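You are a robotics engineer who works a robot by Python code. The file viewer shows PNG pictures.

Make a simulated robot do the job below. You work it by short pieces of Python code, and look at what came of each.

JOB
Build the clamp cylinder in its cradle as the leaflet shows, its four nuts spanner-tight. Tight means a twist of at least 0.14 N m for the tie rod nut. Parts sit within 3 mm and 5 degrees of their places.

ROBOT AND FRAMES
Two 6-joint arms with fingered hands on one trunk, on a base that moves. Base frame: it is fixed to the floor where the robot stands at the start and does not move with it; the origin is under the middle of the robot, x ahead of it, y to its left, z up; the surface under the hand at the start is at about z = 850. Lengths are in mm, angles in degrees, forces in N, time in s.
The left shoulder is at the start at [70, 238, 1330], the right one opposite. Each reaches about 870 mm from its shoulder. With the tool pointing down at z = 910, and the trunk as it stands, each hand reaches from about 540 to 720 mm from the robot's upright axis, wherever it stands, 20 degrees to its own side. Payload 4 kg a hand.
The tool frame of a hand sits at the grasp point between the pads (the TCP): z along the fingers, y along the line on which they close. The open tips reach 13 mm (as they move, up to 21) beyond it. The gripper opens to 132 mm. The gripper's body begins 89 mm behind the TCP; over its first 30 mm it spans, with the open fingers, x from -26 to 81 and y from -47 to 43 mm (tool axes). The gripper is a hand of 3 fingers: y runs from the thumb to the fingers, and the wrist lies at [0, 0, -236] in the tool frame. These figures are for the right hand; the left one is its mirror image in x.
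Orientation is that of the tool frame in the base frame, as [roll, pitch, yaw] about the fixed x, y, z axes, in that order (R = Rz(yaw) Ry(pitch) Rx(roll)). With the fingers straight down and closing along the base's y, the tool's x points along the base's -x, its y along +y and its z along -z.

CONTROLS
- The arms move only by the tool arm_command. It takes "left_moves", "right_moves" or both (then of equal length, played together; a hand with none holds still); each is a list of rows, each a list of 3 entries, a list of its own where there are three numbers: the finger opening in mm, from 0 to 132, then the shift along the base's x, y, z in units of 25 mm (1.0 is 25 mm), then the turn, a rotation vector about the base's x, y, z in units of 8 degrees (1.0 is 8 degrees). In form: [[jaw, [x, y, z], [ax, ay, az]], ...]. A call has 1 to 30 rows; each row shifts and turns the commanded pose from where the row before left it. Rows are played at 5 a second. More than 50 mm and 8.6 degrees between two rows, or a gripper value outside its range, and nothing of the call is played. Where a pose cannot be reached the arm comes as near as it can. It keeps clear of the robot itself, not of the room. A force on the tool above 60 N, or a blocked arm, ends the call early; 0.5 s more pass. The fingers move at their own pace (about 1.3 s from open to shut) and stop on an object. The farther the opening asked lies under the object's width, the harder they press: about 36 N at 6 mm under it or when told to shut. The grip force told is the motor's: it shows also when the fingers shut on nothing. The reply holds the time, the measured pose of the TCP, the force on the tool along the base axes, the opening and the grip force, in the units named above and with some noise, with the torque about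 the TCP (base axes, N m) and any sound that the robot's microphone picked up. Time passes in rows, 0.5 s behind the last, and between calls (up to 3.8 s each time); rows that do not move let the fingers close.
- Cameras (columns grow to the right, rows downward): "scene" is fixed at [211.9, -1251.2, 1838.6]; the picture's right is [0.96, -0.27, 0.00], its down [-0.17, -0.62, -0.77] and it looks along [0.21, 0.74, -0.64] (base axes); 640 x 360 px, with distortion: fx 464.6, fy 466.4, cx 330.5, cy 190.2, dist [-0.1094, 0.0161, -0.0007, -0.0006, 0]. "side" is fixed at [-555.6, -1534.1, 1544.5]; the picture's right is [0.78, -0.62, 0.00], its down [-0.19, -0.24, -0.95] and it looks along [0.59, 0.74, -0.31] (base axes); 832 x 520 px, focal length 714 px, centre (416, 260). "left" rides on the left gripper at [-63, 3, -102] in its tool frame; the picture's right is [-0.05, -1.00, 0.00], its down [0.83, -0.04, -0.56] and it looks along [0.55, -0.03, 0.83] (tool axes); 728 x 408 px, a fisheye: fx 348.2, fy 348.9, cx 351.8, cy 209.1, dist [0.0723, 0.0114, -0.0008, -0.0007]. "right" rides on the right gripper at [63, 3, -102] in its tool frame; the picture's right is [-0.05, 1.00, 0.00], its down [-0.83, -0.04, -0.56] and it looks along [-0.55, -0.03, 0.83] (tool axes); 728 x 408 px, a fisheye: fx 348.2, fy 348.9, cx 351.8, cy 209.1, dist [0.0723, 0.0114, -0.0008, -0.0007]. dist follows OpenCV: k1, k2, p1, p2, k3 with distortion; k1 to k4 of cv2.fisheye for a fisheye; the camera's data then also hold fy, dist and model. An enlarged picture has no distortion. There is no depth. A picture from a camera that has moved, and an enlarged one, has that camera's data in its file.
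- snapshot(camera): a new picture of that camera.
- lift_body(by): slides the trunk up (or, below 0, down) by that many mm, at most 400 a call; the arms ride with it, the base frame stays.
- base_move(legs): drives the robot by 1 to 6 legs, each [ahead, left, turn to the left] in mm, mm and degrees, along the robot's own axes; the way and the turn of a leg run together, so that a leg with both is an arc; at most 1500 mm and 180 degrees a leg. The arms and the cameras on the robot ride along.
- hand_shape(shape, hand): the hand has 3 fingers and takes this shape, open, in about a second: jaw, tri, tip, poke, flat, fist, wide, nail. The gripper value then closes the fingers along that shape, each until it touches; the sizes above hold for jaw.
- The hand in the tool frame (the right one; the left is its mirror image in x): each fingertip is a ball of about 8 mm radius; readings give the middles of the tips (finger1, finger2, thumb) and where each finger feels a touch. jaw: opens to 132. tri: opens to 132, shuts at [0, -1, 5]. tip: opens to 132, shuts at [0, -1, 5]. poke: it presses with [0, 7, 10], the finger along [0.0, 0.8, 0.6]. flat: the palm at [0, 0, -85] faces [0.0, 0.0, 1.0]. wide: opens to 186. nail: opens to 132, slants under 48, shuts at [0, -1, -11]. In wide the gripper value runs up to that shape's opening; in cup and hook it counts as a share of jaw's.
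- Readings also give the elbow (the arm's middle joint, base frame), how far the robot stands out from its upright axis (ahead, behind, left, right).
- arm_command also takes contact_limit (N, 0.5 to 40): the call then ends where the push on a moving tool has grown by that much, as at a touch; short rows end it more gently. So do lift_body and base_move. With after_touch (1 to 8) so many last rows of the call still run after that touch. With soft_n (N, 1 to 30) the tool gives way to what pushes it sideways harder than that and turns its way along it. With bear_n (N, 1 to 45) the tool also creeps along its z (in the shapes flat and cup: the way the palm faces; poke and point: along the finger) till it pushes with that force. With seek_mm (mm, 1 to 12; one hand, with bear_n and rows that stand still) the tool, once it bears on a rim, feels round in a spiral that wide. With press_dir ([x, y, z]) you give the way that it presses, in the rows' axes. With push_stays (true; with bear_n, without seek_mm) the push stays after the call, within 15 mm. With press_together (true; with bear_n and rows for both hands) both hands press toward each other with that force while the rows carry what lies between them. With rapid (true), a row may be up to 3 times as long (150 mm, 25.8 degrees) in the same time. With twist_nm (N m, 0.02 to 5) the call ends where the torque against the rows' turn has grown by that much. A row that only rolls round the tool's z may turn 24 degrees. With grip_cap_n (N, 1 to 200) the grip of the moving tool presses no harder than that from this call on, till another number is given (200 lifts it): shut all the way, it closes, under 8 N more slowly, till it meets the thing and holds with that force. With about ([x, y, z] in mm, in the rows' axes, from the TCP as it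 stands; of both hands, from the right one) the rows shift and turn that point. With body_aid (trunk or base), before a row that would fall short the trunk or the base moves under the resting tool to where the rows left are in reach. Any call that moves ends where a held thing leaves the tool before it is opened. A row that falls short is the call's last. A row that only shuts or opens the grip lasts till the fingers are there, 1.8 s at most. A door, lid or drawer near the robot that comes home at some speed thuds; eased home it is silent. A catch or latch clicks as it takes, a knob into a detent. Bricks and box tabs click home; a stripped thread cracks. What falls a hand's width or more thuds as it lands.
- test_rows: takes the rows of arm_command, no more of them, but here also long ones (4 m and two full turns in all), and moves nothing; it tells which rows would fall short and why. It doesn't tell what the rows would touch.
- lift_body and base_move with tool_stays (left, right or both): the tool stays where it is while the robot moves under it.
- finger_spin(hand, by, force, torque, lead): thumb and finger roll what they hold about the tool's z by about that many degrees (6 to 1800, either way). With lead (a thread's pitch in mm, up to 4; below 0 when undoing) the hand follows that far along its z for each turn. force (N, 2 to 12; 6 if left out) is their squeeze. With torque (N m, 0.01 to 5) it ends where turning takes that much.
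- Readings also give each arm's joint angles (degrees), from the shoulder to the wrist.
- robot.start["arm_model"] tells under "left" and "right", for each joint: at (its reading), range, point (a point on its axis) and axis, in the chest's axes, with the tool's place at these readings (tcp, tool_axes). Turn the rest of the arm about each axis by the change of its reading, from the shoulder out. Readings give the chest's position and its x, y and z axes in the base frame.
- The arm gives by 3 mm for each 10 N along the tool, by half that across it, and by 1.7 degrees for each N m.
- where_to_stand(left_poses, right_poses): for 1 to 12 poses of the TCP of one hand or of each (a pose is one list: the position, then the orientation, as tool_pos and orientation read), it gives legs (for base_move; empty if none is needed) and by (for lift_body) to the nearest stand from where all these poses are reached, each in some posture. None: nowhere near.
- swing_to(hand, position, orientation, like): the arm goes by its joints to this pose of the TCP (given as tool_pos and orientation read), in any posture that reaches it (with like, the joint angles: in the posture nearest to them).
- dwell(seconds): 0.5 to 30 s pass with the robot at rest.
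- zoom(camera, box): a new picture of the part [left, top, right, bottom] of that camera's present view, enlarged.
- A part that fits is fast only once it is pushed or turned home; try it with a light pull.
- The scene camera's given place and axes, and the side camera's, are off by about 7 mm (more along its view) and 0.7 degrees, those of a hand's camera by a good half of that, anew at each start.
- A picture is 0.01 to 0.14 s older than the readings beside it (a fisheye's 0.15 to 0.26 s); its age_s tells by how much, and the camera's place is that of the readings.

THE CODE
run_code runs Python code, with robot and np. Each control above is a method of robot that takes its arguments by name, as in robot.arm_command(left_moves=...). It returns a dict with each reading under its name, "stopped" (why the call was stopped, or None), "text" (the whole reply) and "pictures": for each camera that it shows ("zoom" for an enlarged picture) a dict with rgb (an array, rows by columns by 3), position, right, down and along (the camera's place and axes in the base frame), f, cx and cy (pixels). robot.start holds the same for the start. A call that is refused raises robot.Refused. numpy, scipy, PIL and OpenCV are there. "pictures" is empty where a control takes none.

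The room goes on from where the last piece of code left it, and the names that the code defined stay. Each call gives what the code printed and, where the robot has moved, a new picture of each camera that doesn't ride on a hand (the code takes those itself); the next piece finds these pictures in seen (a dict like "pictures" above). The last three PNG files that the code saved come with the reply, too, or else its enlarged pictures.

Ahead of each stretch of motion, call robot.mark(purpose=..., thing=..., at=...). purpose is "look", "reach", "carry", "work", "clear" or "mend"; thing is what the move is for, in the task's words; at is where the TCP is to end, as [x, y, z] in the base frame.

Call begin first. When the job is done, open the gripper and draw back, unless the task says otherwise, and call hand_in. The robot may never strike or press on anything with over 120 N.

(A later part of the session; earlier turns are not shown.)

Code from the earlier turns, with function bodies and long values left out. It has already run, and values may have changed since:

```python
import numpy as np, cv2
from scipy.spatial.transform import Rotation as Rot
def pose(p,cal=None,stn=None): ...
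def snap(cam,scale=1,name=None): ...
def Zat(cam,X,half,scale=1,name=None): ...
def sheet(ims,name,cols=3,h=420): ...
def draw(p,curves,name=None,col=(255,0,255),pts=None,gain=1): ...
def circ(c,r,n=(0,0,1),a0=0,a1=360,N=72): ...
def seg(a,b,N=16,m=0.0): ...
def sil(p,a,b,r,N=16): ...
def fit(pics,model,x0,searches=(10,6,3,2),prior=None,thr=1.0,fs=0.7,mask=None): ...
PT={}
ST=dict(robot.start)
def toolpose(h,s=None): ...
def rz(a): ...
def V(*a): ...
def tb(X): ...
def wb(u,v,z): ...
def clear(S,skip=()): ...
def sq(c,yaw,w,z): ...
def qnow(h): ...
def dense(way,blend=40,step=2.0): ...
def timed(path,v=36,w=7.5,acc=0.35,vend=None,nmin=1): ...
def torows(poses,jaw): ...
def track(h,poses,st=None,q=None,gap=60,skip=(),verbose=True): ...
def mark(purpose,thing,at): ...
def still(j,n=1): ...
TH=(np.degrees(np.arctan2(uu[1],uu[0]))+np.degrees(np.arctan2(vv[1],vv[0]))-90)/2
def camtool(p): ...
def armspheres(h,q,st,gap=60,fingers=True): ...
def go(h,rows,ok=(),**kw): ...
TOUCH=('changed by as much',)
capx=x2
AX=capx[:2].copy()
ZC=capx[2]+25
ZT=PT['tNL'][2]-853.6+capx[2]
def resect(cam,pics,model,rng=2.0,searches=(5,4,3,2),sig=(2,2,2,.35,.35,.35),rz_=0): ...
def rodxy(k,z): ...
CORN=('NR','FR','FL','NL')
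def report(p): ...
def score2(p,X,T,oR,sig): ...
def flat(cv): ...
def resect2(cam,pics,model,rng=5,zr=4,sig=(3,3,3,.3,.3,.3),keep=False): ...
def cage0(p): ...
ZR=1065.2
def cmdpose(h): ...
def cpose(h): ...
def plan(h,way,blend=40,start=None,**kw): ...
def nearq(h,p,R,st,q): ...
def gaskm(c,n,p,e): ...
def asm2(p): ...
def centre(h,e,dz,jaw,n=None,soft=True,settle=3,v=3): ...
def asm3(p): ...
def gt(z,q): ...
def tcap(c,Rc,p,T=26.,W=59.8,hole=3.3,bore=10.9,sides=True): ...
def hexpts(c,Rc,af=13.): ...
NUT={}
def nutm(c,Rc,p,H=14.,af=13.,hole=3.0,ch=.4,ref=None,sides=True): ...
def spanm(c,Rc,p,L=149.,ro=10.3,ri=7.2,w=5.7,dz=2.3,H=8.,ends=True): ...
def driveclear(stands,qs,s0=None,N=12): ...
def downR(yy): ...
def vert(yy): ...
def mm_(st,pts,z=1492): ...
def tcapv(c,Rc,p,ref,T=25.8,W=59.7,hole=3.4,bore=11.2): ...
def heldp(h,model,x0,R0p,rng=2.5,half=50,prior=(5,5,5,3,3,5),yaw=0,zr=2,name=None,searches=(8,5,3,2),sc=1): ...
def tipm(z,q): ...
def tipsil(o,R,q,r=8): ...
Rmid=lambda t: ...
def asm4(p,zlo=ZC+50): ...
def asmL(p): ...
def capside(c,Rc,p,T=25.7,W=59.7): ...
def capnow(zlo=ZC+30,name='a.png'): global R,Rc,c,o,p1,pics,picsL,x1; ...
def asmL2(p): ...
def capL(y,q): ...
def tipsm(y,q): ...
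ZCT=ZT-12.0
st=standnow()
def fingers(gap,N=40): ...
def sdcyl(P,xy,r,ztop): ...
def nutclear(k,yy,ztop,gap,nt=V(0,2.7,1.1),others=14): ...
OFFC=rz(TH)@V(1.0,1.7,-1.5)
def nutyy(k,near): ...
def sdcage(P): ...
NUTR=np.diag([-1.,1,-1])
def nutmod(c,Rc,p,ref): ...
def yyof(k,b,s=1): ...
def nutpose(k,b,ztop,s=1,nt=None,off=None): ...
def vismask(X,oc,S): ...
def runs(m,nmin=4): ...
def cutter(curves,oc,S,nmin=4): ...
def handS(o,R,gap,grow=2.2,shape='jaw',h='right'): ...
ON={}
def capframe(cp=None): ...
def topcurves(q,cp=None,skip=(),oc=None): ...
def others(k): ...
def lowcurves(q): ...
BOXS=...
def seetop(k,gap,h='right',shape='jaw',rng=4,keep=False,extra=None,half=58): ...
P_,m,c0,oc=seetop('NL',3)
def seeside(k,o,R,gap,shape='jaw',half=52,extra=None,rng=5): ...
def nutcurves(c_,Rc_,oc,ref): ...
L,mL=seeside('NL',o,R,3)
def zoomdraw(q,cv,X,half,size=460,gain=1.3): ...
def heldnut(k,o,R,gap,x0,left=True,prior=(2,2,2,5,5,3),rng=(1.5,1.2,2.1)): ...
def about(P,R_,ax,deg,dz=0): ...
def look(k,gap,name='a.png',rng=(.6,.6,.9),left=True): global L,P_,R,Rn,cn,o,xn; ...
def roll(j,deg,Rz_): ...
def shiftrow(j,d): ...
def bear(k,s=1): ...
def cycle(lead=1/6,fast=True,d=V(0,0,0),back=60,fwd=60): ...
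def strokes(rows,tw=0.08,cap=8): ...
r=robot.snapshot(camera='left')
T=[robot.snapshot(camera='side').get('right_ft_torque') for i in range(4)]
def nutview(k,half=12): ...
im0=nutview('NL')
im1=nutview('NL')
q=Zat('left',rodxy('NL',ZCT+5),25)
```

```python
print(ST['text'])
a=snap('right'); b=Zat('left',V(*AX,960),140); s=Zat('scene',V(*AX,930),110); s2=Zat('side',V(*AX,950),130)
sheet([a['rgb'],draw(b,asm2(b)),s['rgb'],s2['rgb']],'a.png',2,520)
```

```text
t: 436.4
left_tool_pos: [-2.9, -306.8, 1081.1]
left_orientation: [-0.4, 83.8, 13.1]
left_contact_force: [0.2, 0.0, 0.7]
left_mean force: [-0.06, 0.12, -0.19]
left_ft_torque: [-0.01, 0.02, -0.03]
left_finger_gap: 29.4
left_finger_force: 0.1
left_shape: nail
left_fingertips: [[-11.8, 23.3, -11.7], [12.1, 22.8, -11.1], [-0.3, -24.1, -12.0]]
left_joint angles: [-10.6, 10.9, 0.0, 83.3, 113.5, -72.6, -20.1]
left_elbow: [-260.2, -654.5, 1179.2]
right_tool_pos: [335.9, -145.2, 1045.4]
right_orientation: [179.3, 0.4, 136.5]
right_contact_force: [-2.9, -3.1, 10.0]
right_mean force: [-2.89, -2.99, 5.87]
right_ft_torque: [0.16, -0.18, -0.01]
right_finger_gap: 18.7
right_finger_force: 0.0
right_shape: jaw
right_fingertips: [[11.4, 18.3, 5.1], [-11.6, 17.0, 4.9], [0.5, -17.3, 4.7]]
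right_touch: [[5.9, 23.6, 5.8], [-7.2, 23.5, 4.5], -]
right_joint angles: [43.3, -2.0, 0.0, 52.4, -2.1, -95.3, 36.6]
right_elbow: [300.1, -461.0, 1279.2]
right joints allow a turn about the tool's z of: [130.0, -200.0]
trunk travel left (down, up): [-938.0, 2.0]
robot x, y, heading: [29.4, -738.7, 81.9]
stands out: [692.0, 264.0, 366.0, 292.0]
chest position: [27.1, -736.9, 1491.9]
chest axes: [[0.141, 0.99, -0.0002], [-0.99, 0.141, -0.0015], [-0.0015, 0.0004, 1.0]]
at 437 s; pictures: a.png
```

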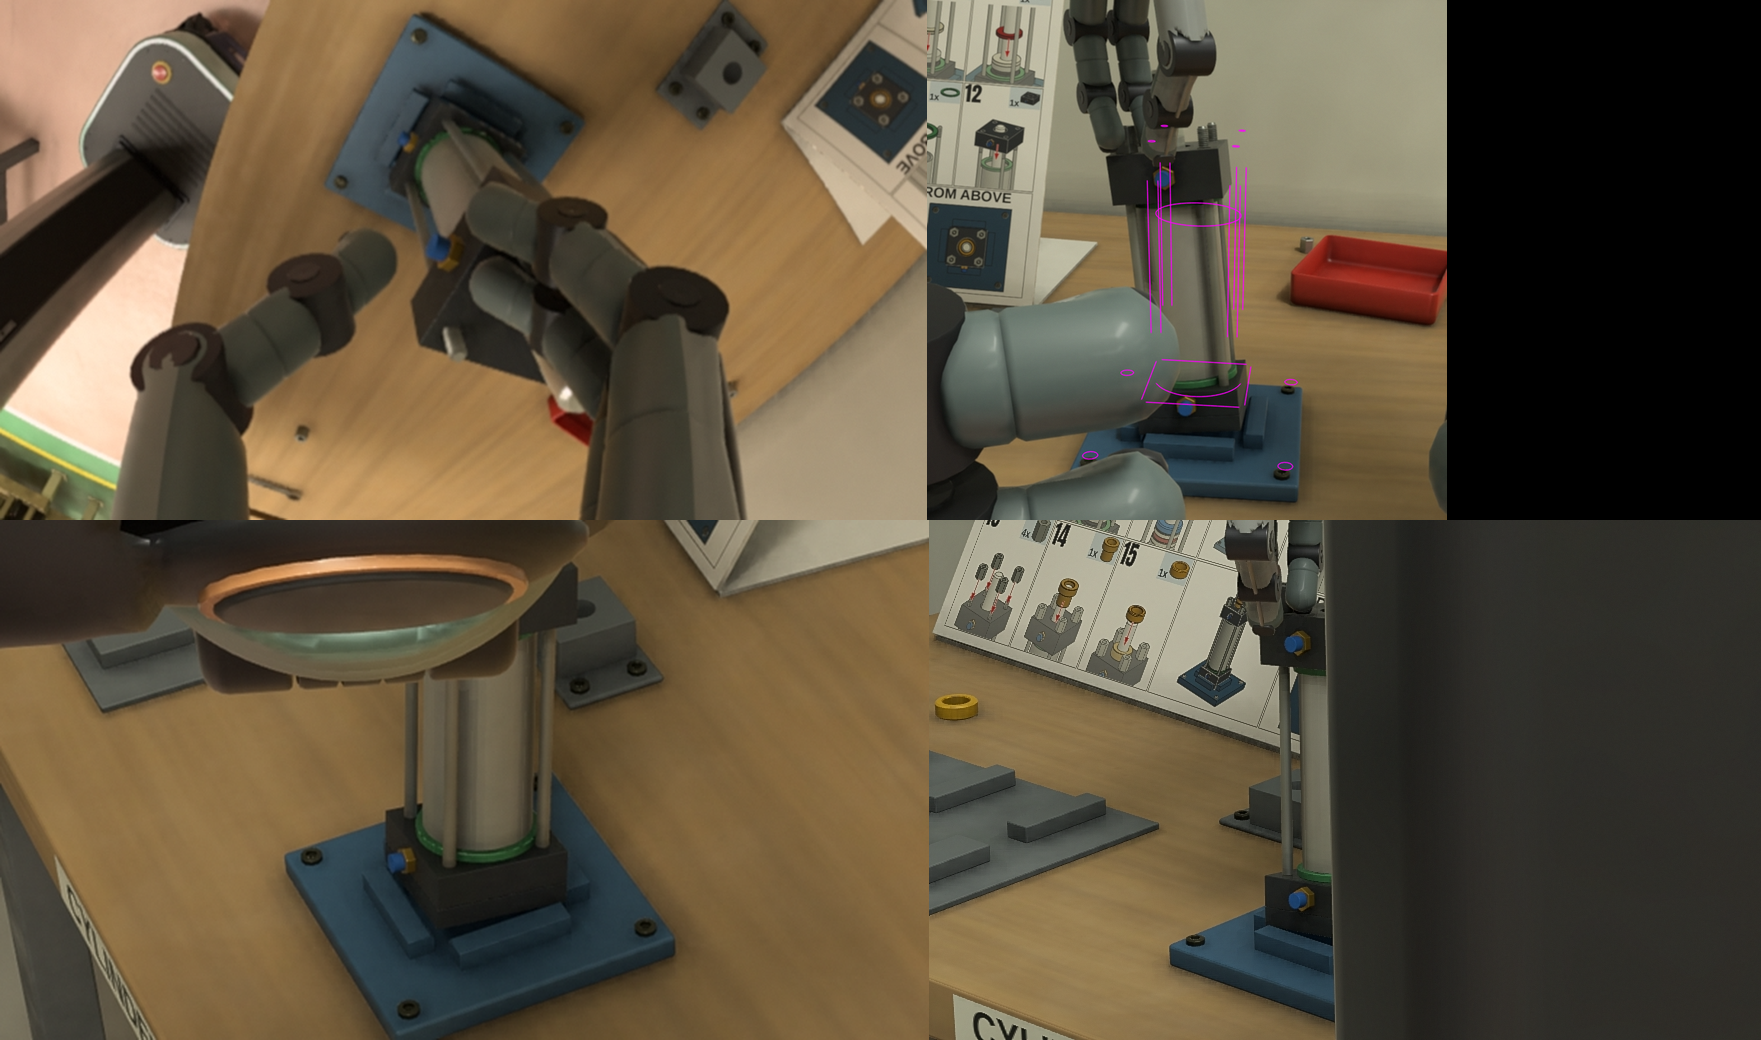

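```python
C0=V(*AX,866.15)
def body(y):
    "pose of the cylinder: base centre shift (bench), rotation (bench rotvec)"
    Rb=rz(TH)@Rot.from_rotvec(y[3:6],degrees=True).as_matrix()@rz(-TH); t=rz(TH)@y[:3]
    return lambda X:(np.asarray(X)-C0)@Rb.T+C0+t,Rb
s=Zat('scene',V(*AX,920),75); s2=Zat('side',V(*AX,950),110); b=Zat('left',V(*AX,960),120)
resect2('left',[b,Zat('left',V(*AX,860),110)],lambda q:[circ(PT[j],4.2,N=16) for j in('cNL','cNR','cFR')],rng=7,zr=0,sig=(5,5,3,.15,.15,.15))
def bodym(y,q):
    f_,Rb=body(y); T=sq(AX,capx[5],59.8,ZC); B=sq(AX,capx[5],59.8,866.15); U=sq(AX,capx[5],59.7,ZCT); D=sq(AX,capx[5],59.7,ZCT-25.7); cv=[]
    rod=lambda k,z0,z1:sil(q,f_(rodxy(k,z0)),f_(rodxy(k,z1)),2.73,14)
    if q['cam']=='scene':
        for k in('NR','FR','NL'): cv+=rod(k,ZC+8,ZC+55)
        cv+=[f_(seg(T[0],T[1],14,.05)),f_(seg(T[3],T[0],14,.05)),f_(seg(T[0],B[0],8,.1)),f_(seg(T[1],B[1],8,.1)[:5])]
    elif q['cam']=='side':
        cv+=rod('NL',ZC+8,ZCT-32)+[f_(seg(T[3],T[0],14,.05)[:8]),f_(seg(T[3],B[3],8,.1)[:5]),f_(seg(D[3],D[0],14,.05)[:8])]
    else:
        cv+=rod('NR',ZC+8,ZCT-32)+rod('NL',ZC+70,ZCT-32)+[f_(seg(D[3],D[0],14,.05)),f_(seg(D[3],U[3],8,.1)),f_(seg(D[0],U[0],8,.1)),f_(seg(U[0],U[1],8,.1)),f_(seg(T[0],B[0],8,.1))]
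    return cv
best_=None
for a_ in np.arange(2,15,1.5):
    for c_ in np.arange(2,15,1.5):
        Rb=Rot.from_rotvec(V(-a_,c_,0),degrees=True).as_matrix(); piv=V(30,30,0); y=np.r_[piv-Rb@piv,-a_,c_,0]
        sc_=sum(score2(q,*flat(bodym(y,q)),pose(q),3) for q in(s,s2,b))
        if best_ is None or sc_>best_[0]: best_=(sc_,y)
y=best_[1]; print(y)
y,inf=fit([s,s2,b],bodym,y,searches=(12,8,5,3,2),prior=[4,4,4,5,5,5]); print(y,inf['med']); yb=y
sheet([draw(q,bodym(y,q),gain=1.4) for q in(s,s2,b)],'a.png',3,500)
```

```text
station [ 1.2  -2.2  -1.06  0.21  0.06 -0.02] med 0.36
[ 0.53  0.43  7.55 -6.5   8.    0.  ]
[ 0.59 -0.03  7.69 -5.95  6.91 -0.61] 0.3522545859586471
at 437 s; pictures: none, as the robot has not moved
```

```python
ims=[draw(q,bodym(yb,q),gain=1.4) for q in(s,s2,b)]
sheet(ims,'b.png',3,420)
f_,Rb=body(yb); o,R=toolpose('right'); P0=cmdpose('right')
inv=lambda X:rz(-TH)@(Rb.T@(X-C0-rz(TH)@yb[:3]))+V(0,0,866.15)
print('cmd',tb(P0),'reading',tb(o))
ov=o-rz(TH)@V(1.5,1,-1.5)
for t in ST['right_fingertips']: print('tip in body frame',inv(ov+R@V(*t)))
for t in ST['right_touch'][:2]: print('touch in body frame',inv(ov+R@V(*t)))
for k,X in (('nut',rodxy('NL',ZCT+14)),('rod top',V(*AX,ZR)),('NR',rodxy('NR',ZT))): print(k,tb(f_(X)),'in tool',R.T@(f_(X)-ov))
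print([tb(f_(t)).round(1) for t in sq(AX,capx[5],59.8,866.15)])
q=Zat('left',f_(rodxy('NL',ZCT+10)),40); sheet([q['rgb'],Zat('side',f_(rodxy('NL',ZCT+10)),40)['rgb'],Zat('right',o+R@V(0,15,10),40)['rgb']],'a.png',3,440)
```

```text
cmd [ -20.72   22.35 1038.49] reading [ -24.7   22.8 1045.4]
tip in body frame [ -38.59   23.74 1034.24]
tip in body frame [ -26.6     4.07 1033.97]
tip in body frame [ -61.36   -5.15 1028.48]
touch in body frame [ -31.07   22.25 1034.39]
touch in body frame [ -23.88   11.27 1035.51]
nut [   0.13   39.39 1044.68] in tool [-0.11 31.64  2.61]
rod top [  24.61   20.41 1070.37] in tool [-29.72  41.63 -22.76]
NR [  -0.2    -3.58 1047.16] in tool [-35.58   7.36   0.07]
[array([-29.2, -29.3, 880.5]), array([ 30.2, -30.2, 873.4]), array([ 30.3,  29.3, 867.2]), array([-29. ,  30.1, 874.3])]
at 437 s; pictures: scene, side, b.png, a.png
```

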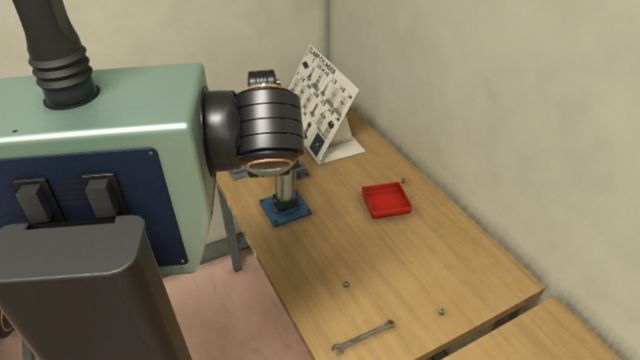

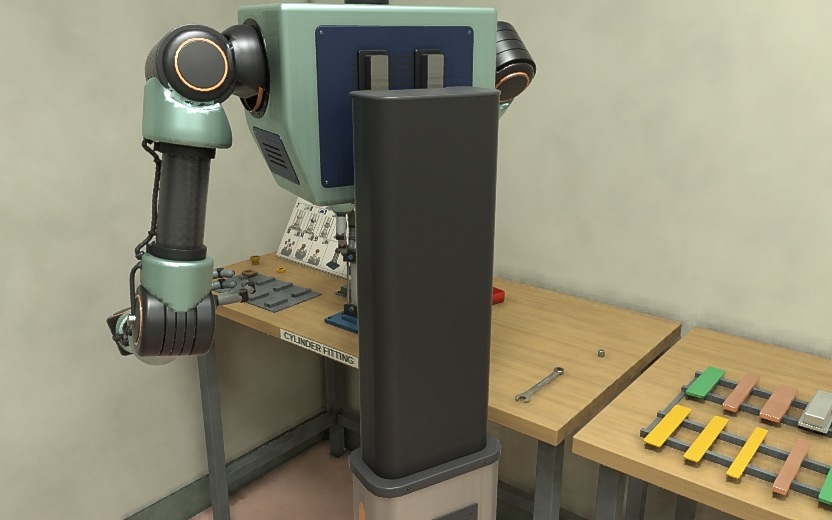

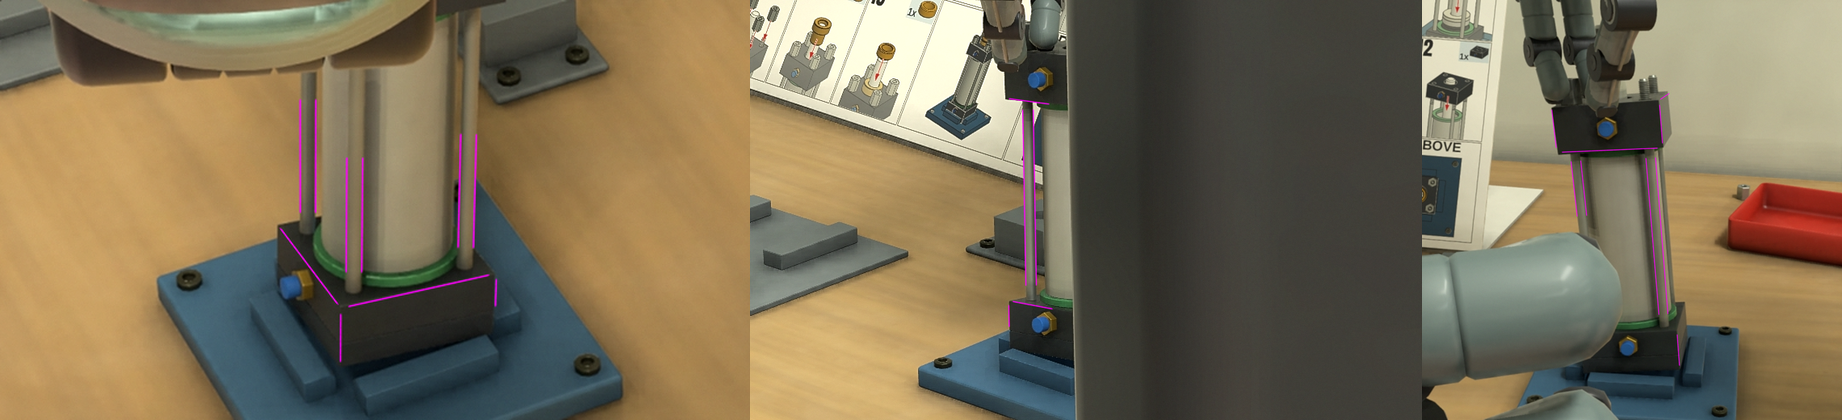

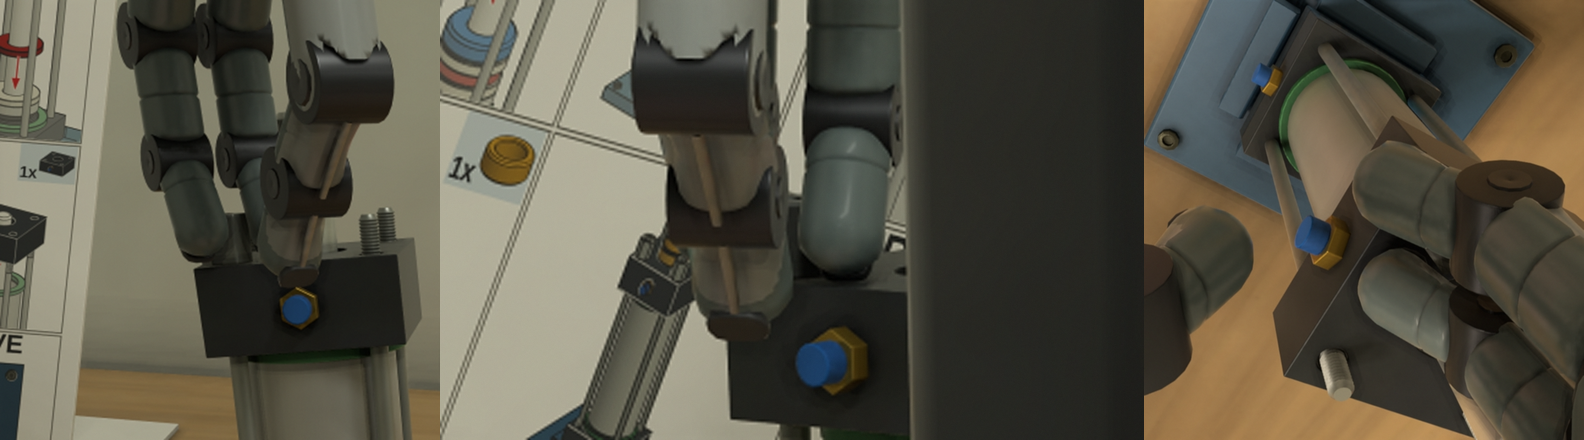

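```python
P0,R0=cpose('right'); d=rz(TH)@V(-21.6,-17.3,0); u_=d/np.linalg.norm(d)
way=[(P0,R0),(P0+u_*6+V(0,0,2.5),R0),(P0+u_*28+V(0,0,.5),R0)]
ps=timed(dense(way,3),v=2.0,acc=.5); print(len(ps))
mark('mend','clamp cylinder',way[-1][0])
go('right',torows(ps,16)+still(16,3))
def bodynow(y0):
    global yb
    s=Zat('scene',V(*AX,920),75); s2=Zat('side',V(*AX,950),110); b=Zat('left',V(*AX,960),120)
    resect2('left',[b,Zat('left',V(*AX,860),110)],lambda q:[circ(PT[j],4.2,N=16) for j in('cNL','cNR','cFR')],rng=7,zr=0,sig=(5,5,3,.15,.15,.15))
    best_=None
    for a_ in np.arange(-1.5,9,1.5):
        for c_ in np.arange(-1.5,9,1.5):
            Rb=Rot.from_rotvec(V(-a_,c_,0),degrees=True).as_matrix(); piv=V(30*np.sign(c_),30*np.sign(a_),0); y=np.r_[piv-Rb@piv,-a_,c_,0]
            sc_=sum(score2(q,*flat(bodym(y,q)),pose(q),3) for q in(s,s2,b))
            if best_ is None or sc_>best_[0]: best_=(sc_,y)
    yb,inf=fit([s,s2,b],bodym,best_[1],searches=(8,5,3,2),prior=[4,4,4,5,5,5]); print('body',yb,round(inf['med'],2))
    sheet([draw(q,bodym(yb,q),gain=1.4) for q in(s,b)],'a.png',2,480)
bodynow(yb)
```

```text
17
t=440.9 right tb=[ -42.9     3.07 1039.1 ] pos=[322.4, -168.4, 1039.1] ori=[179.9, 0.7, 136.6] F=[-0.4, -0.4, -0.2] T=[-0.03, 0.0, -0.01] gap=16.3 grip=0.1 q=[  37.   -4.   62.   -3. -100.   37.]
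   stopped: None | left_mean force: [0.03, -0.1, 0.17] | right_mean force: [-0.22, -0.2, 0.25] | right joints allow a turn about the tool's z of: [130.0, -210.0]
  station [ 1.65 -2.42 -0.89  0.2   0.04 -0.01] med 0.45
body [ 0.45 -0.48  0.08  0.23  0.02 -1.12] 0.46
at 441 s; pictures: scene, side, a.png
```

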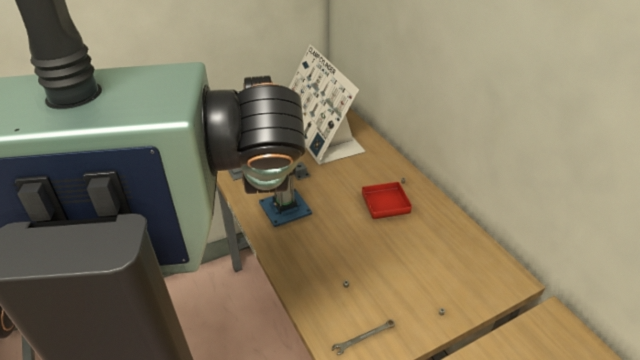

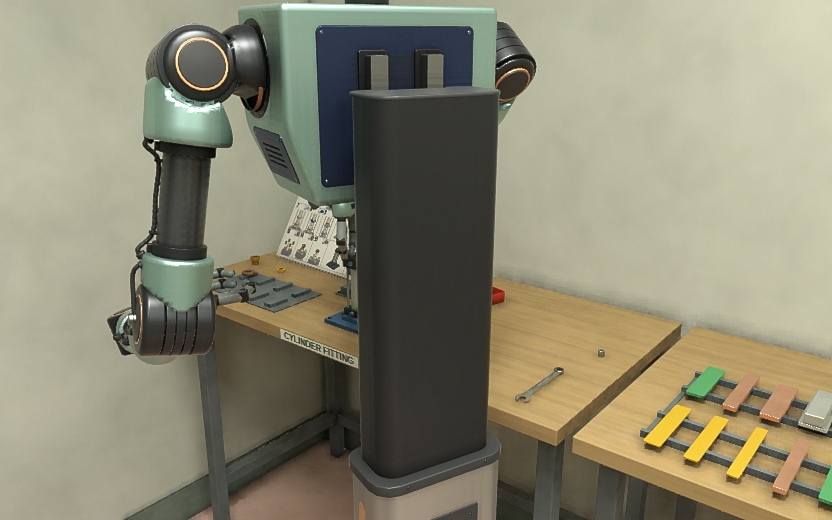

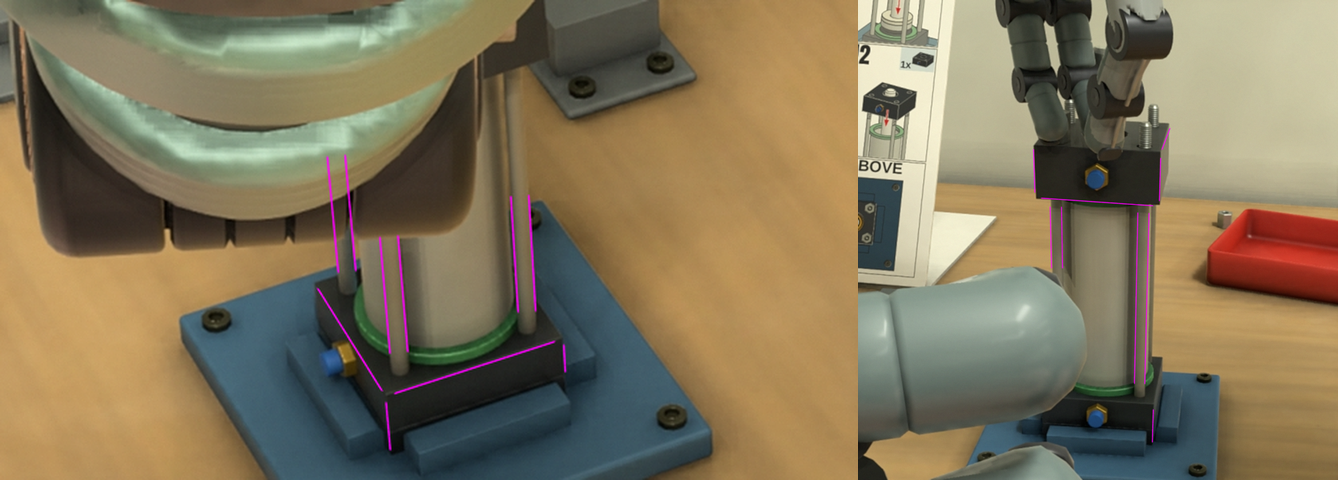

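```python
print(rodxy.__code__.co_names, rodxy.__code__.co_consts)
ON['NL']=ZCT+14
NT=V(0.3,2.4,1.0)
P0,R0=cpose('right'); yyB=nutyy('B',58); RB=vert(yyB); PB=V(*NUT['B'][:3])-RB@NT+OFFC+V(0,0,1)
way=[(P0+rz(TH)@V(-12,-8,14),R0),(wb(-56,-55,1072),vert(38)),(wb(-5,-290,1010),vert(54)),(PB+V(0,0,60),RB),(PB+V(0,0,21),RB)]
ps=plan('right',way,blend=[8,35,70,20],v=30,acc=.3); J=np.interp(np.arange(len(ps)),[0,5,len(ps)-2],[16,16,22])
track('right',ps,gap=16,skip=('table',))
print([clear(armspheres('right',nearq('right',a,b,st,qnow('right')),st,j),skip=('table',))[0] for (a,b),j in zip(ps,J)])
```

```text
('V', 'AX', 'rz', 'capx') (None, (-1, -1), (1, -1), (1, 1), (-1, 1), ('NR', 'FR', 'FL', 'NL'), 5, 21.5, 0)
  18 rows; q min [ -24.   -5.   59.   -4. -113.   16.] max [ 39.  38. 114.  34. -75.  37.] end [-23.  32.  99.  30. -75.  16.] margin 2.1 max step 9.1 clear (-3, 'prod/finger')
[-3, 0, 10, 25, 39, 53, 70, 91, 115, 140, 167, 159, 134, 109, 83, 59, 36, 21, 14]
at 441 s; pictures: scene, side
```

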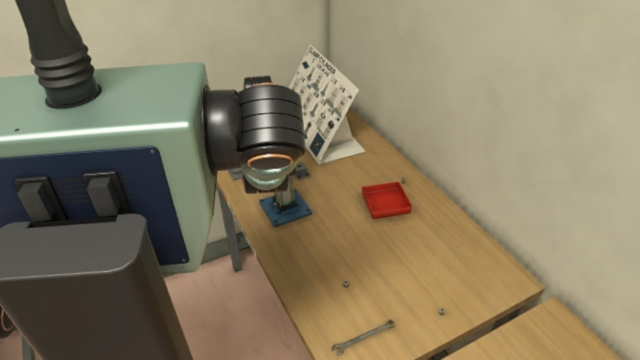

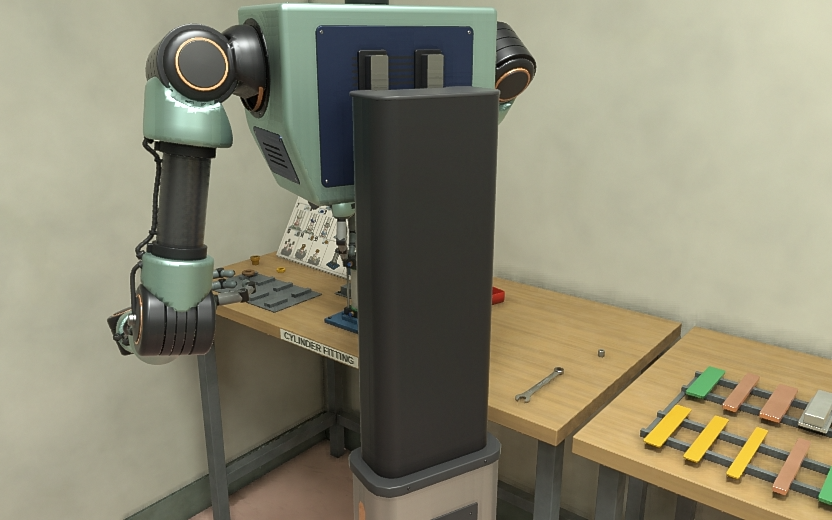

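```python
AX0=AX.copy(); capx0=capx.copy()
AX=AX0+(rz(TH)@V(.45,-.48,0))[:2]; capx=capx0.copy(); capx[:2]=AX; capx[5]=capx0[5]-1.1
way=[(P0+rz(TH)@V(-13,-8,13),R0),(wb(-54,-60,1064),vert(38)),(wb(0,-240,955),vert(52)),(PB+V(0,0,50),RB),(PB+V(0,0,21),RB)]
ps=plan('right',way,blend=[8,35,70,20],v=30,acc=.3); J=np.interp(np.arange(len(ps)),[0,5,len(ps)-2],[16,16,22])
track('right',ps,gap=16,skip=('table',))
print([clear(armspheres('right',nearq('right',a,b,st,qnow('right')),st,j),skip=('table',))[0] for (a,b),j in zip(ps,J)])
mark('reach','tie rod nut',PB)
go('right',torows(ps,J)+still(22,3))
xn,pn,im=heldp('right',nutmod,np.r_[0,2.4,21,0,0,0],NUTR,rng=4,half=16,prior=(5,5,3,1,1,8),yaw=6,zr=2)
xn,pn,im=heldp('right',nutmod,xn,NUTR,rng=1,half=16,prior=(5,5,3,1,1,8),zr=1); o,R=report(pn)
q=Zat('left',V(*AX,ZCT),50)
sheet([im,q['rgb']],'a.png',2,500)
```

```text
18 rows; q min [ -24.   -5.   59.   -4. -110.   16.] max [ 39.  35. 105.  33. -75.  37.] end [-23.  32.  99.  30. -75.  16.] margin 5.5 max step 8.4 clear (-3, 'prod/finger')
[-3, 0, 9, 20, 31, 39, 51, 70, 92, 115, 127, 128, 110, 84, 61, 45, 34, 20, 14]
t=445.2 right tb=[  21.28 -360.14  888.4 ] pos=[463.7, -509.1, 888.4] ori=[-179.8, -0.3, 161.2] F=[-0.1, -0.7, -0.2] T=[-0.01, 0.02, 0.0] gap=22.7 grip=0.1 q=[-24.  33. 100.  31. -75.  16.]
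   stopped: None | left_mean force: [-0.12, -0.01, 0.19] | right_mean force: [0.08, 0.31, 0.29] | right joints allow a turn about the tool's z of: [150.0, -180.0]
  in tool [-1.33  3.8  22.38 -0.83 -0.02 -0.83] med 0.56
  in tool [-1.41  3.78 22.56 -0.95 -0.04 -1.2 ] med 0.47
  tool by camera tb [  21.33 -361.66  887.69] [-179.75   -0.48  148.66] reading tb [  21.28 -360.14  888.4 ]
at 445 s; pictures: scene, side, a.png
```

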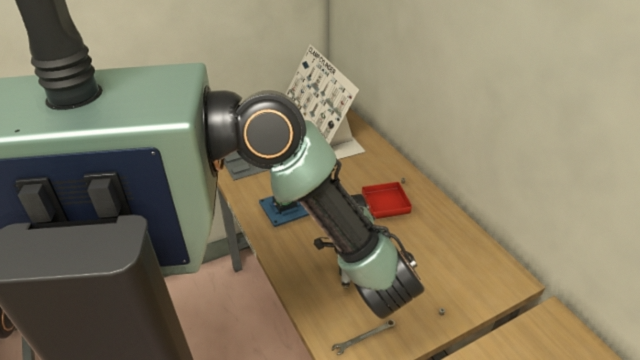

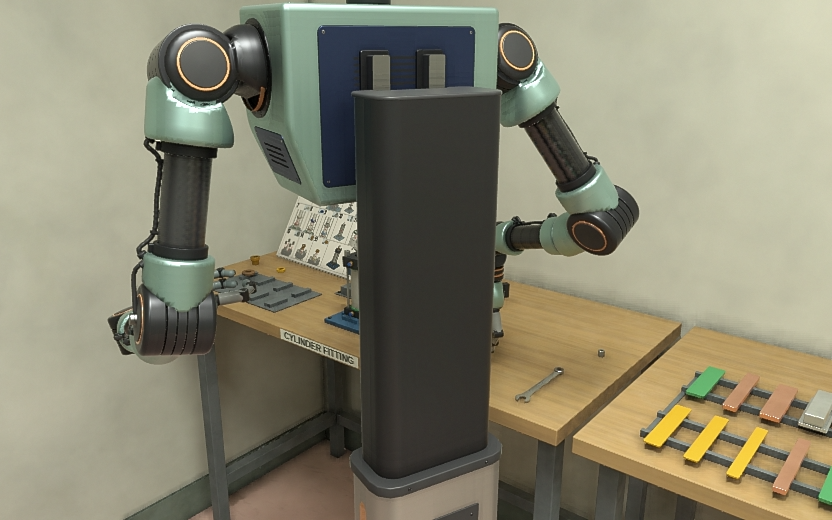

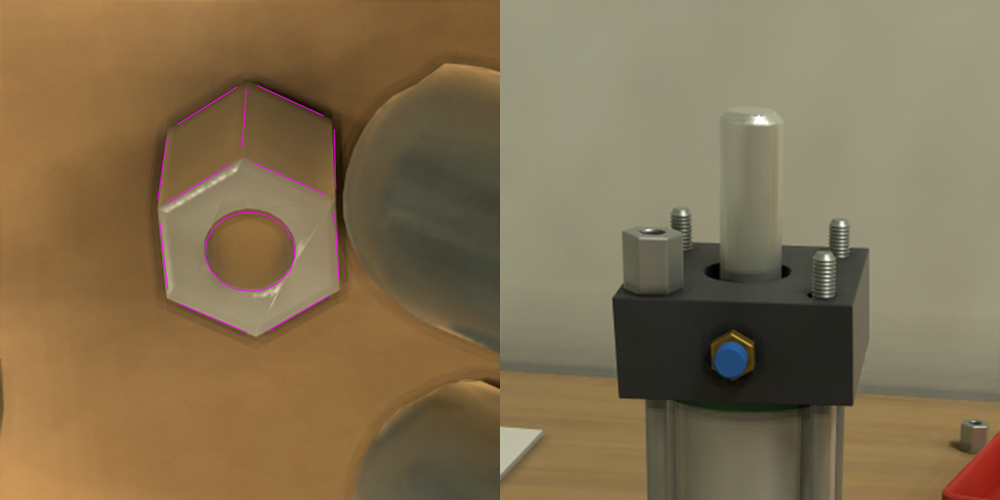

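```python
def picknut(thing='tie rod nut'):
    global xn,pn,o,R
    o,R=camtool(pn); P0,R0=cpose('right'); d=R@(xn[:3]-V(-.2,2.6,1.0)); d[:2]*=.85; dR=rz(-xn[5])
    ps=plan('right',[(P0+d,dR@R0)],v=9,acc=.35)
    go('right',torows(ps,np.linspace(22,17,len(ps)))+still(17,2),contact_limit=3,ok=TOUCH)
    xn,pn,im=heldp('right',nutmod,np.r_[NT,0,0,0],NUTR,rng=2.5,half=16,prior=(5,5,3,1,1,8),zr=2); o,R=camtool(pn)
    return im
def closenut():
    global xn
    P0,R0=cpose('right'); d=R@(xn[:3]-V(-.2,2.6,1.0))*.7; print(d)
    rows=(torows(timed(dense([(P0,R0),(P0+d,R0)]),v=1,nmin=2),12) if np.linalg.norm(d)>.5 else [])+still(0,3)
    go('right',rows,grip_cap_n=6); return nutview(0,16)
im=picknut()
if np.abs(xn[:3]-NT).max()<2.2 and not ST['stopped']: im2=closenut()
sheet([im,im2],'a.png',2,460)
```

```text
t=446.8 right tb=[  21.94 -357.63  867.9 ] pos=[463.8, -506.5, 867.9] ori=[-179.7, -0.3, 162.1] F=[-0.3, 0.1, 0.6] T=[-0.01, -0.02, 0.0] gap=16.2 grip=0.0 q=[-22.  30.  95.  30. -73.  12.]
   stopped: None | left_mean force: [-0.1, -0.23, -0.29] | right_mean force: [-0.07, -0.07, 0.18] | right joints allow a turn about the tool's z of: [160.0, -180.0]
  in tool [-0.85  0.9   1.28 -0.86  0.28  0.33] med 0.45
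[ 0.07 -1.27 -0.19]
t=449.2 right tb=[  22.68 -358.92  867.3 ] pos=[464.8, -507.6, 867.3] ori=[-179.7, -0.3, 162.5] F=[0.1, -0.1, 1.0] T=[-0.03, -0.01, 0.01] gap=0.0 grip=5.6 q=[-22.  30.  95.  30. -73.  12.]
   stopped: None | left_mean force: [-0.03, -0.21, -0.05] | right_mean force: [-0.08, 0.15, -0.05] | right_touch: [[5.2, 5.7, 6.1], [-6.4, 6.4, 5.7], [0.3, -3.6, 4.6]] | right joints allow a turn about the tool's z of: [160.0, -180.0]
at 449 s; pictures: scene, side, a.png
```

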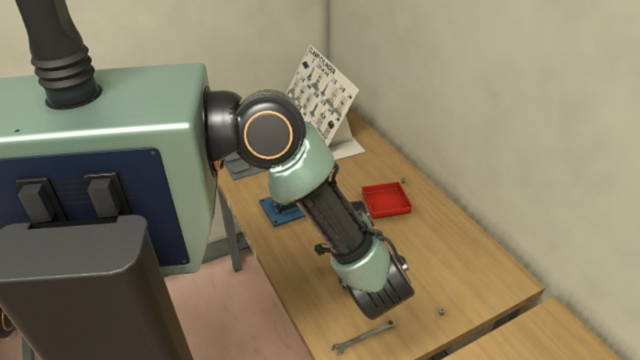

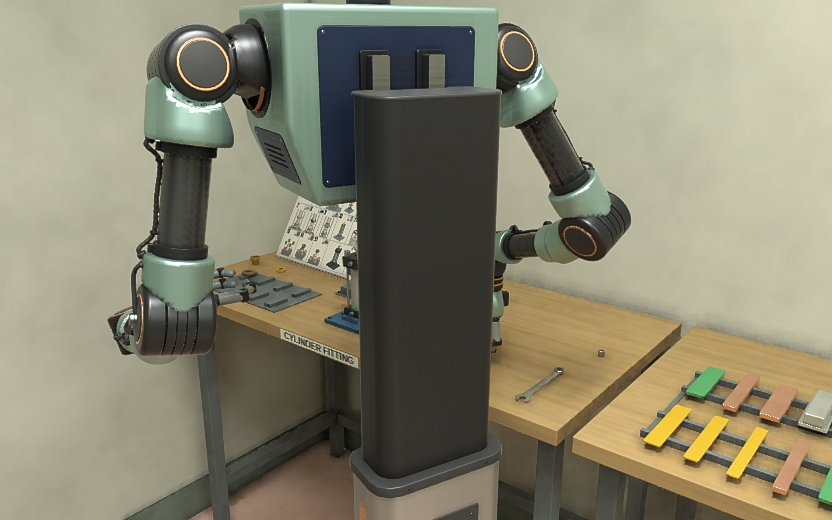

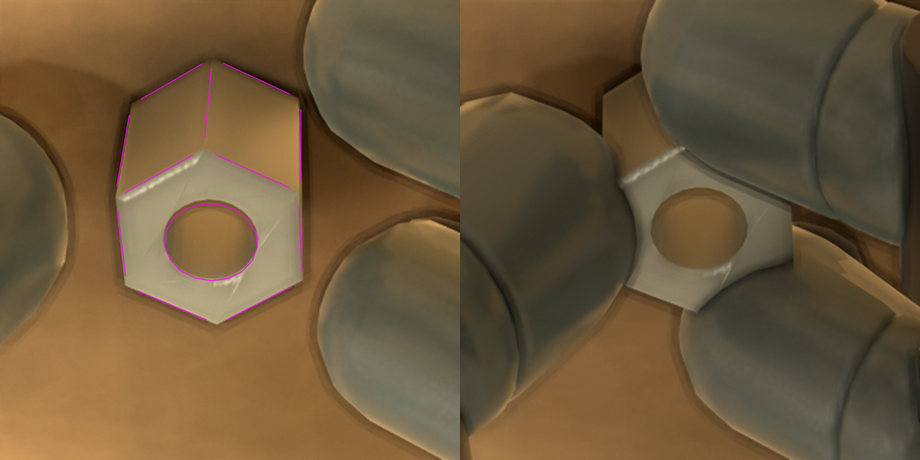

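```python
print(ST['right_fingertips'])
OFFC=rz(TH)@V(1.5,1.2,-2.2); NH=V(-.3,2.5,2.0)
P0,R0=cpose('right'); E=nutpose('FR',100,ZT+14+5,-1,NH)
way=[(P0+V(0,0,45),R0),(wb(28,-220,965),vert(50)),(wb(38,-70,1066),vert(38)),(E[0]+rz(TH)@V(3,-3,6),E[1]),E]
ps=plan('right',way,blend=[25,80,35,5],v=28,acc=.22)
track('right',ps,gap=6,skip=('table','nuts'))
print([(tb(a).round(0),clear(armspheres('right',nearq('right',a,b,st,qnow('right')),st,6),skip=('table','nuts'))[0]) for (a,b) in ps[-8:]])
mark('carry','tie rod nut',nutpose('FR',82,ZT+6,-1,NH)[0])
go('right',torows(ps,0)+still(0,3))
def lowcurves(q):
    T=sq(AX,capx[5],59.8,ZC); cv=[seg(T[i],T[(i+1)%4],24,.05) for i in range(4)]
    for k in CORN: cv+=sil(q,rodxy(k,ZC+8),rodxy(k,ZCT-30),2.73,24)
    return cv
RODS=np.array([[*AX,z,10] for z in np.arange(ZCT+2,ZR,5)])
P_,m,c0,oc=seetop('FR',2); o,R=report(P_[0]); L,mL=seeside('FR',o,R,2)
xn,cn,Rn,ims=heldnut('FR',o,R,2,np.r_[NH,0,0,0],rng=(.9,.9,1.2))
sheet([draw(P_[0],m(P_[0]),gain=1.4),draw(P_[1],m(P_[1]),gain=1.4),draw(L[0],mL(L[0]))]+ims,'a.png',3,420)
```

```text
[[12.6, 7.5, 5.7], [-12.4, 9.6, 5.8], [-0.2, -10.5, 4.3]]
  19 rows; q min [ -23.    5.   63.    4. -107.   11.] max [ 38.  34. 103.  33. -73.  32.] end [  38.    5.   63.    4. -101.   32.] margin 8.2 max step 5.3 clear (7, 'prod/finger')
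[(array([  33., -146., 1015.]), 84), (array([  34., -123., 1030.]), 76), (array([  36., -101., 1045.]), 70), (array([  37.,  -78., 1059.]), 54), (array([  33.,  -54., 1064.]), 35), (array([  28.,  -37., 1063.]), 19), (array([  24.,  -26., 1061.]), 10), (array([  21.,  -22., 1056.]), 7)]
t=453.7 right tb=[  21.16  -21.69 1056.8 ] pos=[390.3, -178.7, 1056.8] ori=[179.8, 0.0, 137.7] F=[0.5, -0.2, -0.7] T=[0.01, -0.03, 0.0] gap=0.0 grip=5.9 q=[  37.    5.   66.    4. -102.   32.]
   stopped: None | left_mean force: [0.24, -0.28, -0.04] | right_mean force: [0.38, -0.04, -0.22] | right_touch: [[6.4, 5.2, 5.0], [-6.4, 6.6, 5.5], [0.1, -3.1, 5.6]] | right joints allow a turn about the tool's z of: [140.0, -200.0]
Traceback (most recent call last):
  File "code240", line 15, in <module>
    P_,m,c0,oc=seetop('FR',2); o,R=report(P_[0]); L,mL=seeside('FR',o,R,2)
               ~~~~~~^^^^^^^^
  File "code218", line 56, in seetop
    if it==0: resect2(h,P_,m,rng=rng,zr=4,keep=keep)
              ~~~~~~~^^^^^^^^^^^^^^^^^^^^^^^^^^^^^^^
  File "code99", line 11, in resect2
    key=(cam,pics[0]['st']); s=STN.get(key,np.zeros(6)).copy() if keep else np.zeros(6); F=[flat(model(p)) for p in pics]
                                                                                            ~~~~^^^^^^^^^^
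  File "code99", line 9, in flat
    X=np.concatenate(cv); T=np.concatenate([np.gradient(c,axis=0) for c in cv]); return X,T/np.linalg.norm(T,axis=1)[:,None]*.1
ValueError: need at least one array to concatenate
at 454 s; pictures: scene, side, 1313_zoom.png, 1314_zoom.png
```

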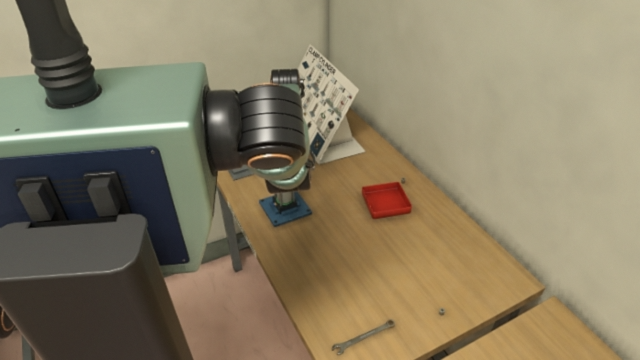

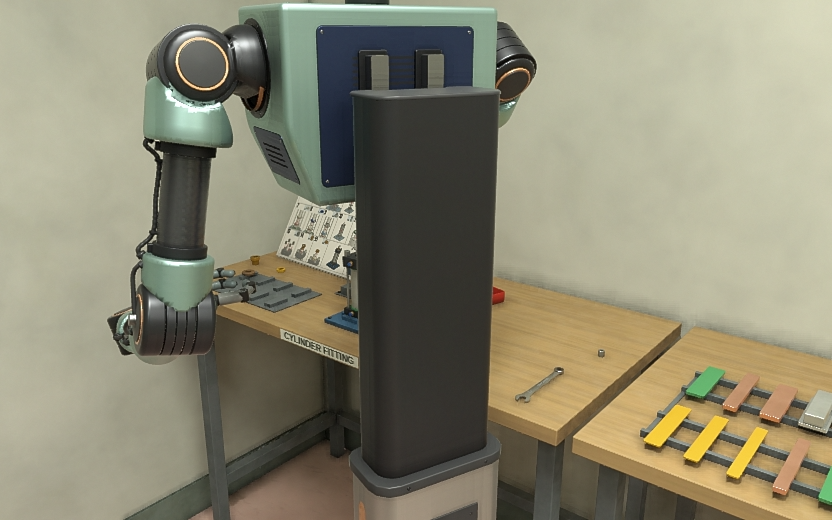

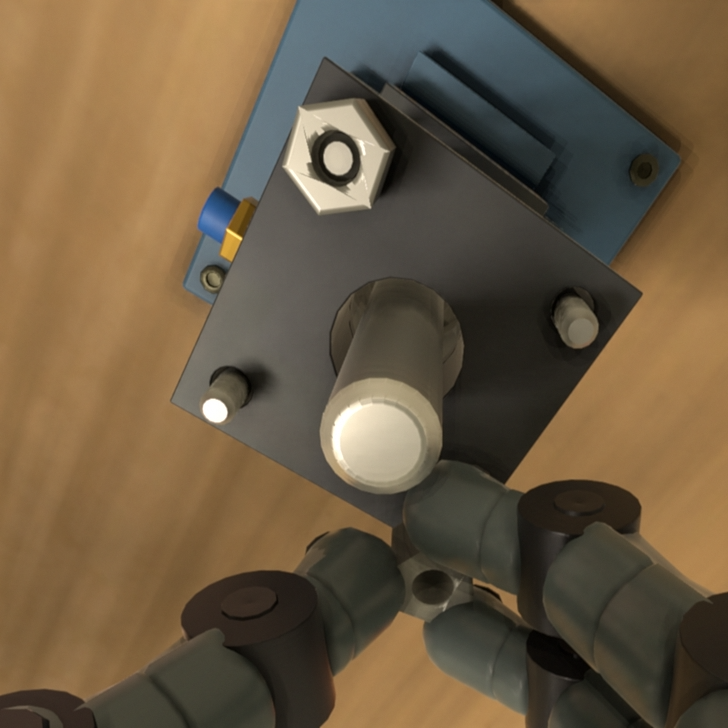

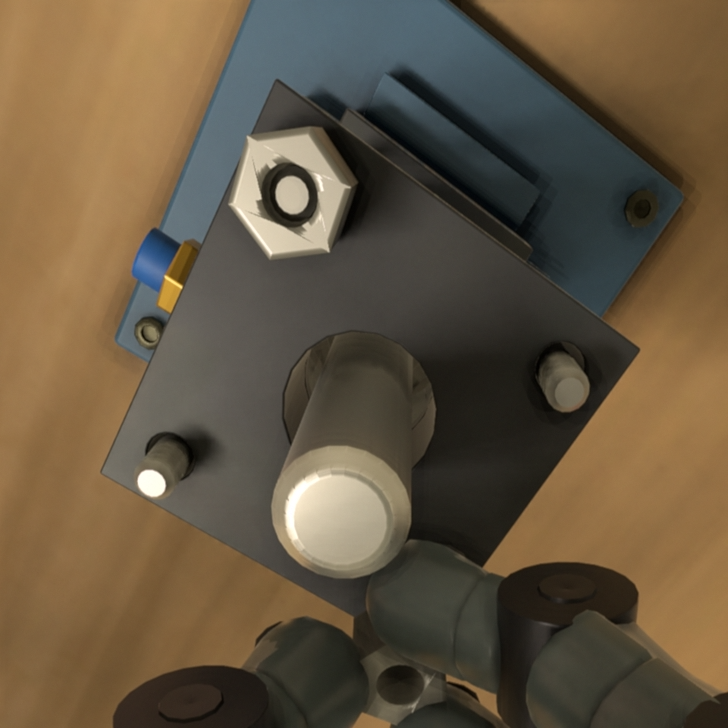

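```python
def topcurves(q,cp=None,skip=(),oc=None):
    c_,Rc_=capframe(cp); oc=pose(q)[0] if oc is None else oc; W=59.7; T=25.7
    K=[c_+Rc_@V(a*W/2,b*W/2,0) for a,b in((-1,-1),(1,-1),(1,1),(-1,1))]; cv=[seg(K[i],K[(i+1)%4],30,.03) for i in range(4)]; n=V(0,0,1)
    N_=[rz(capx[5])@V(*a,0) for a in((0,-1),(1,0),(0,1),(-1,0))]; vis=[(oc-V(*AX,ZCT)-a*W/2)@a>0.1*np.linalg.norm(oc-V(*AX,ZCT)) for a in N_]
    for i in range(4):
        if vis[i]: cv.append(seg(K[i]-n*T,K[(i+1)%4]-n*T,30,.03))
        if vis[i] or vis[i-1]: cv.append(seg(K[i],K[i]-n*T,10,.1))
    cv.append(circ(c_,11.3,N=48))
    for k in CORN:
        if k not in skip and k not in ON: cv.append(circ(rodxy(k,ZT),1.75,N=24))
        elif k not in skip: cv.append(circ(rodxy(k,ON[k]),3.3,N=24))
    return cv
def seetop(k,gap,h='right',shape='jaw',rng=4,keep=False,extra=None,half=58,skip=None):
    a=snap(h); skip=(k,) if skip is None else skip
    P_=[Zat(h,V(*AX,ZCT-5),half),Zat(h,V(*AX,ZC+10),95)]
    for it in range(2):
        o,R=camtool(P_[0]); oc=pose(P_[0])[0]
        S=np.r_[handS(o,R,gap,2.2+(1.5 if it==0 else 0),shape,h),RODS,others(k),[[*(o+R@V(0,2.4,z)),9] for z in(5,11)]]
        if extra is not None: S=np.r_[S,extra(o,R)]
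        c0=cutter(topcurves(P_[0],skip=skip,oc=oc),oc,S); low=cutter(lowcurves(P_[1]),oc,np.r_[S,BOXS])(lowcurves(P_[1]))
        Q=P_ if sum(len(c_) for c_ in low)>12 else P_[:1]
        m=lambda q:c0(topcurves(q,skip=skip,oc=oc)) if q is P_[0] else low
        if it==0: resect2(h,Q,m,rng=rng,zr=4,keep=keep)
        else: resect(h,Q,m,rng=0,searches=(3,2,2),sig=(3,3,3,.4,.4,.4))
    return P_,m,c0,oc
P_,m,c0,oc=seetop('FR',2); o,R=report(P_[0])
ct=lambda y,q:[circ(V(*AX,0)+rz(TH)@V(y[0],y[1],0)+rz(y[2])@(rodxy(k,ZT+y[3])-V(*AX,0)),1.75,N=24) for k in('NL','NR','FL')]
y,inf=fit([P_[0]],ct,np.zeros(4),searches=(5,3,2),prior=[1,1,1,1]); print('tips vs model',y,inf['med'])
L,mL=seeside('FR',o,R,2)
xn,cn,Rn,ims=heldnut('FR',o,R,2,np.r_[NH,0,0,0],rng=(.9,.9,1.2))
sheet([draw(P_[0],m(P_[0])+ct(y,0),gain=1.2),draw(L[0],mL(L[0]))]+ims,'a.png',2,480)
```

```text
station [-4.36 -2.11 -3.08 -0.84  0.47  0.62] med 0.5
  station [-4.34 -2.12 -3.08 -0.85  0.46  0.61] med 0.5
  tool by camera tb [  17.94  -22.94 1058.32] [179.12   0.79 124.95] reading tb [  21.16  -21.69 1056.8 ]
tips vs model [ 0.34  0.11 -0.33  0.2 ] 0.5271067494043217
  station [-0.54 -2.02 -0.61  0.2   0.03 -0.1 ] med 0.8
  nut in tool [ 0.04  3.11  2.06  1.32 -1.62  3.6 ] med 0.52 | bottom - rod tip [-0.84  0.66  5.5 ] top [-1.07  1.21 19.48]
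at 454 s; pictures: a.png
```

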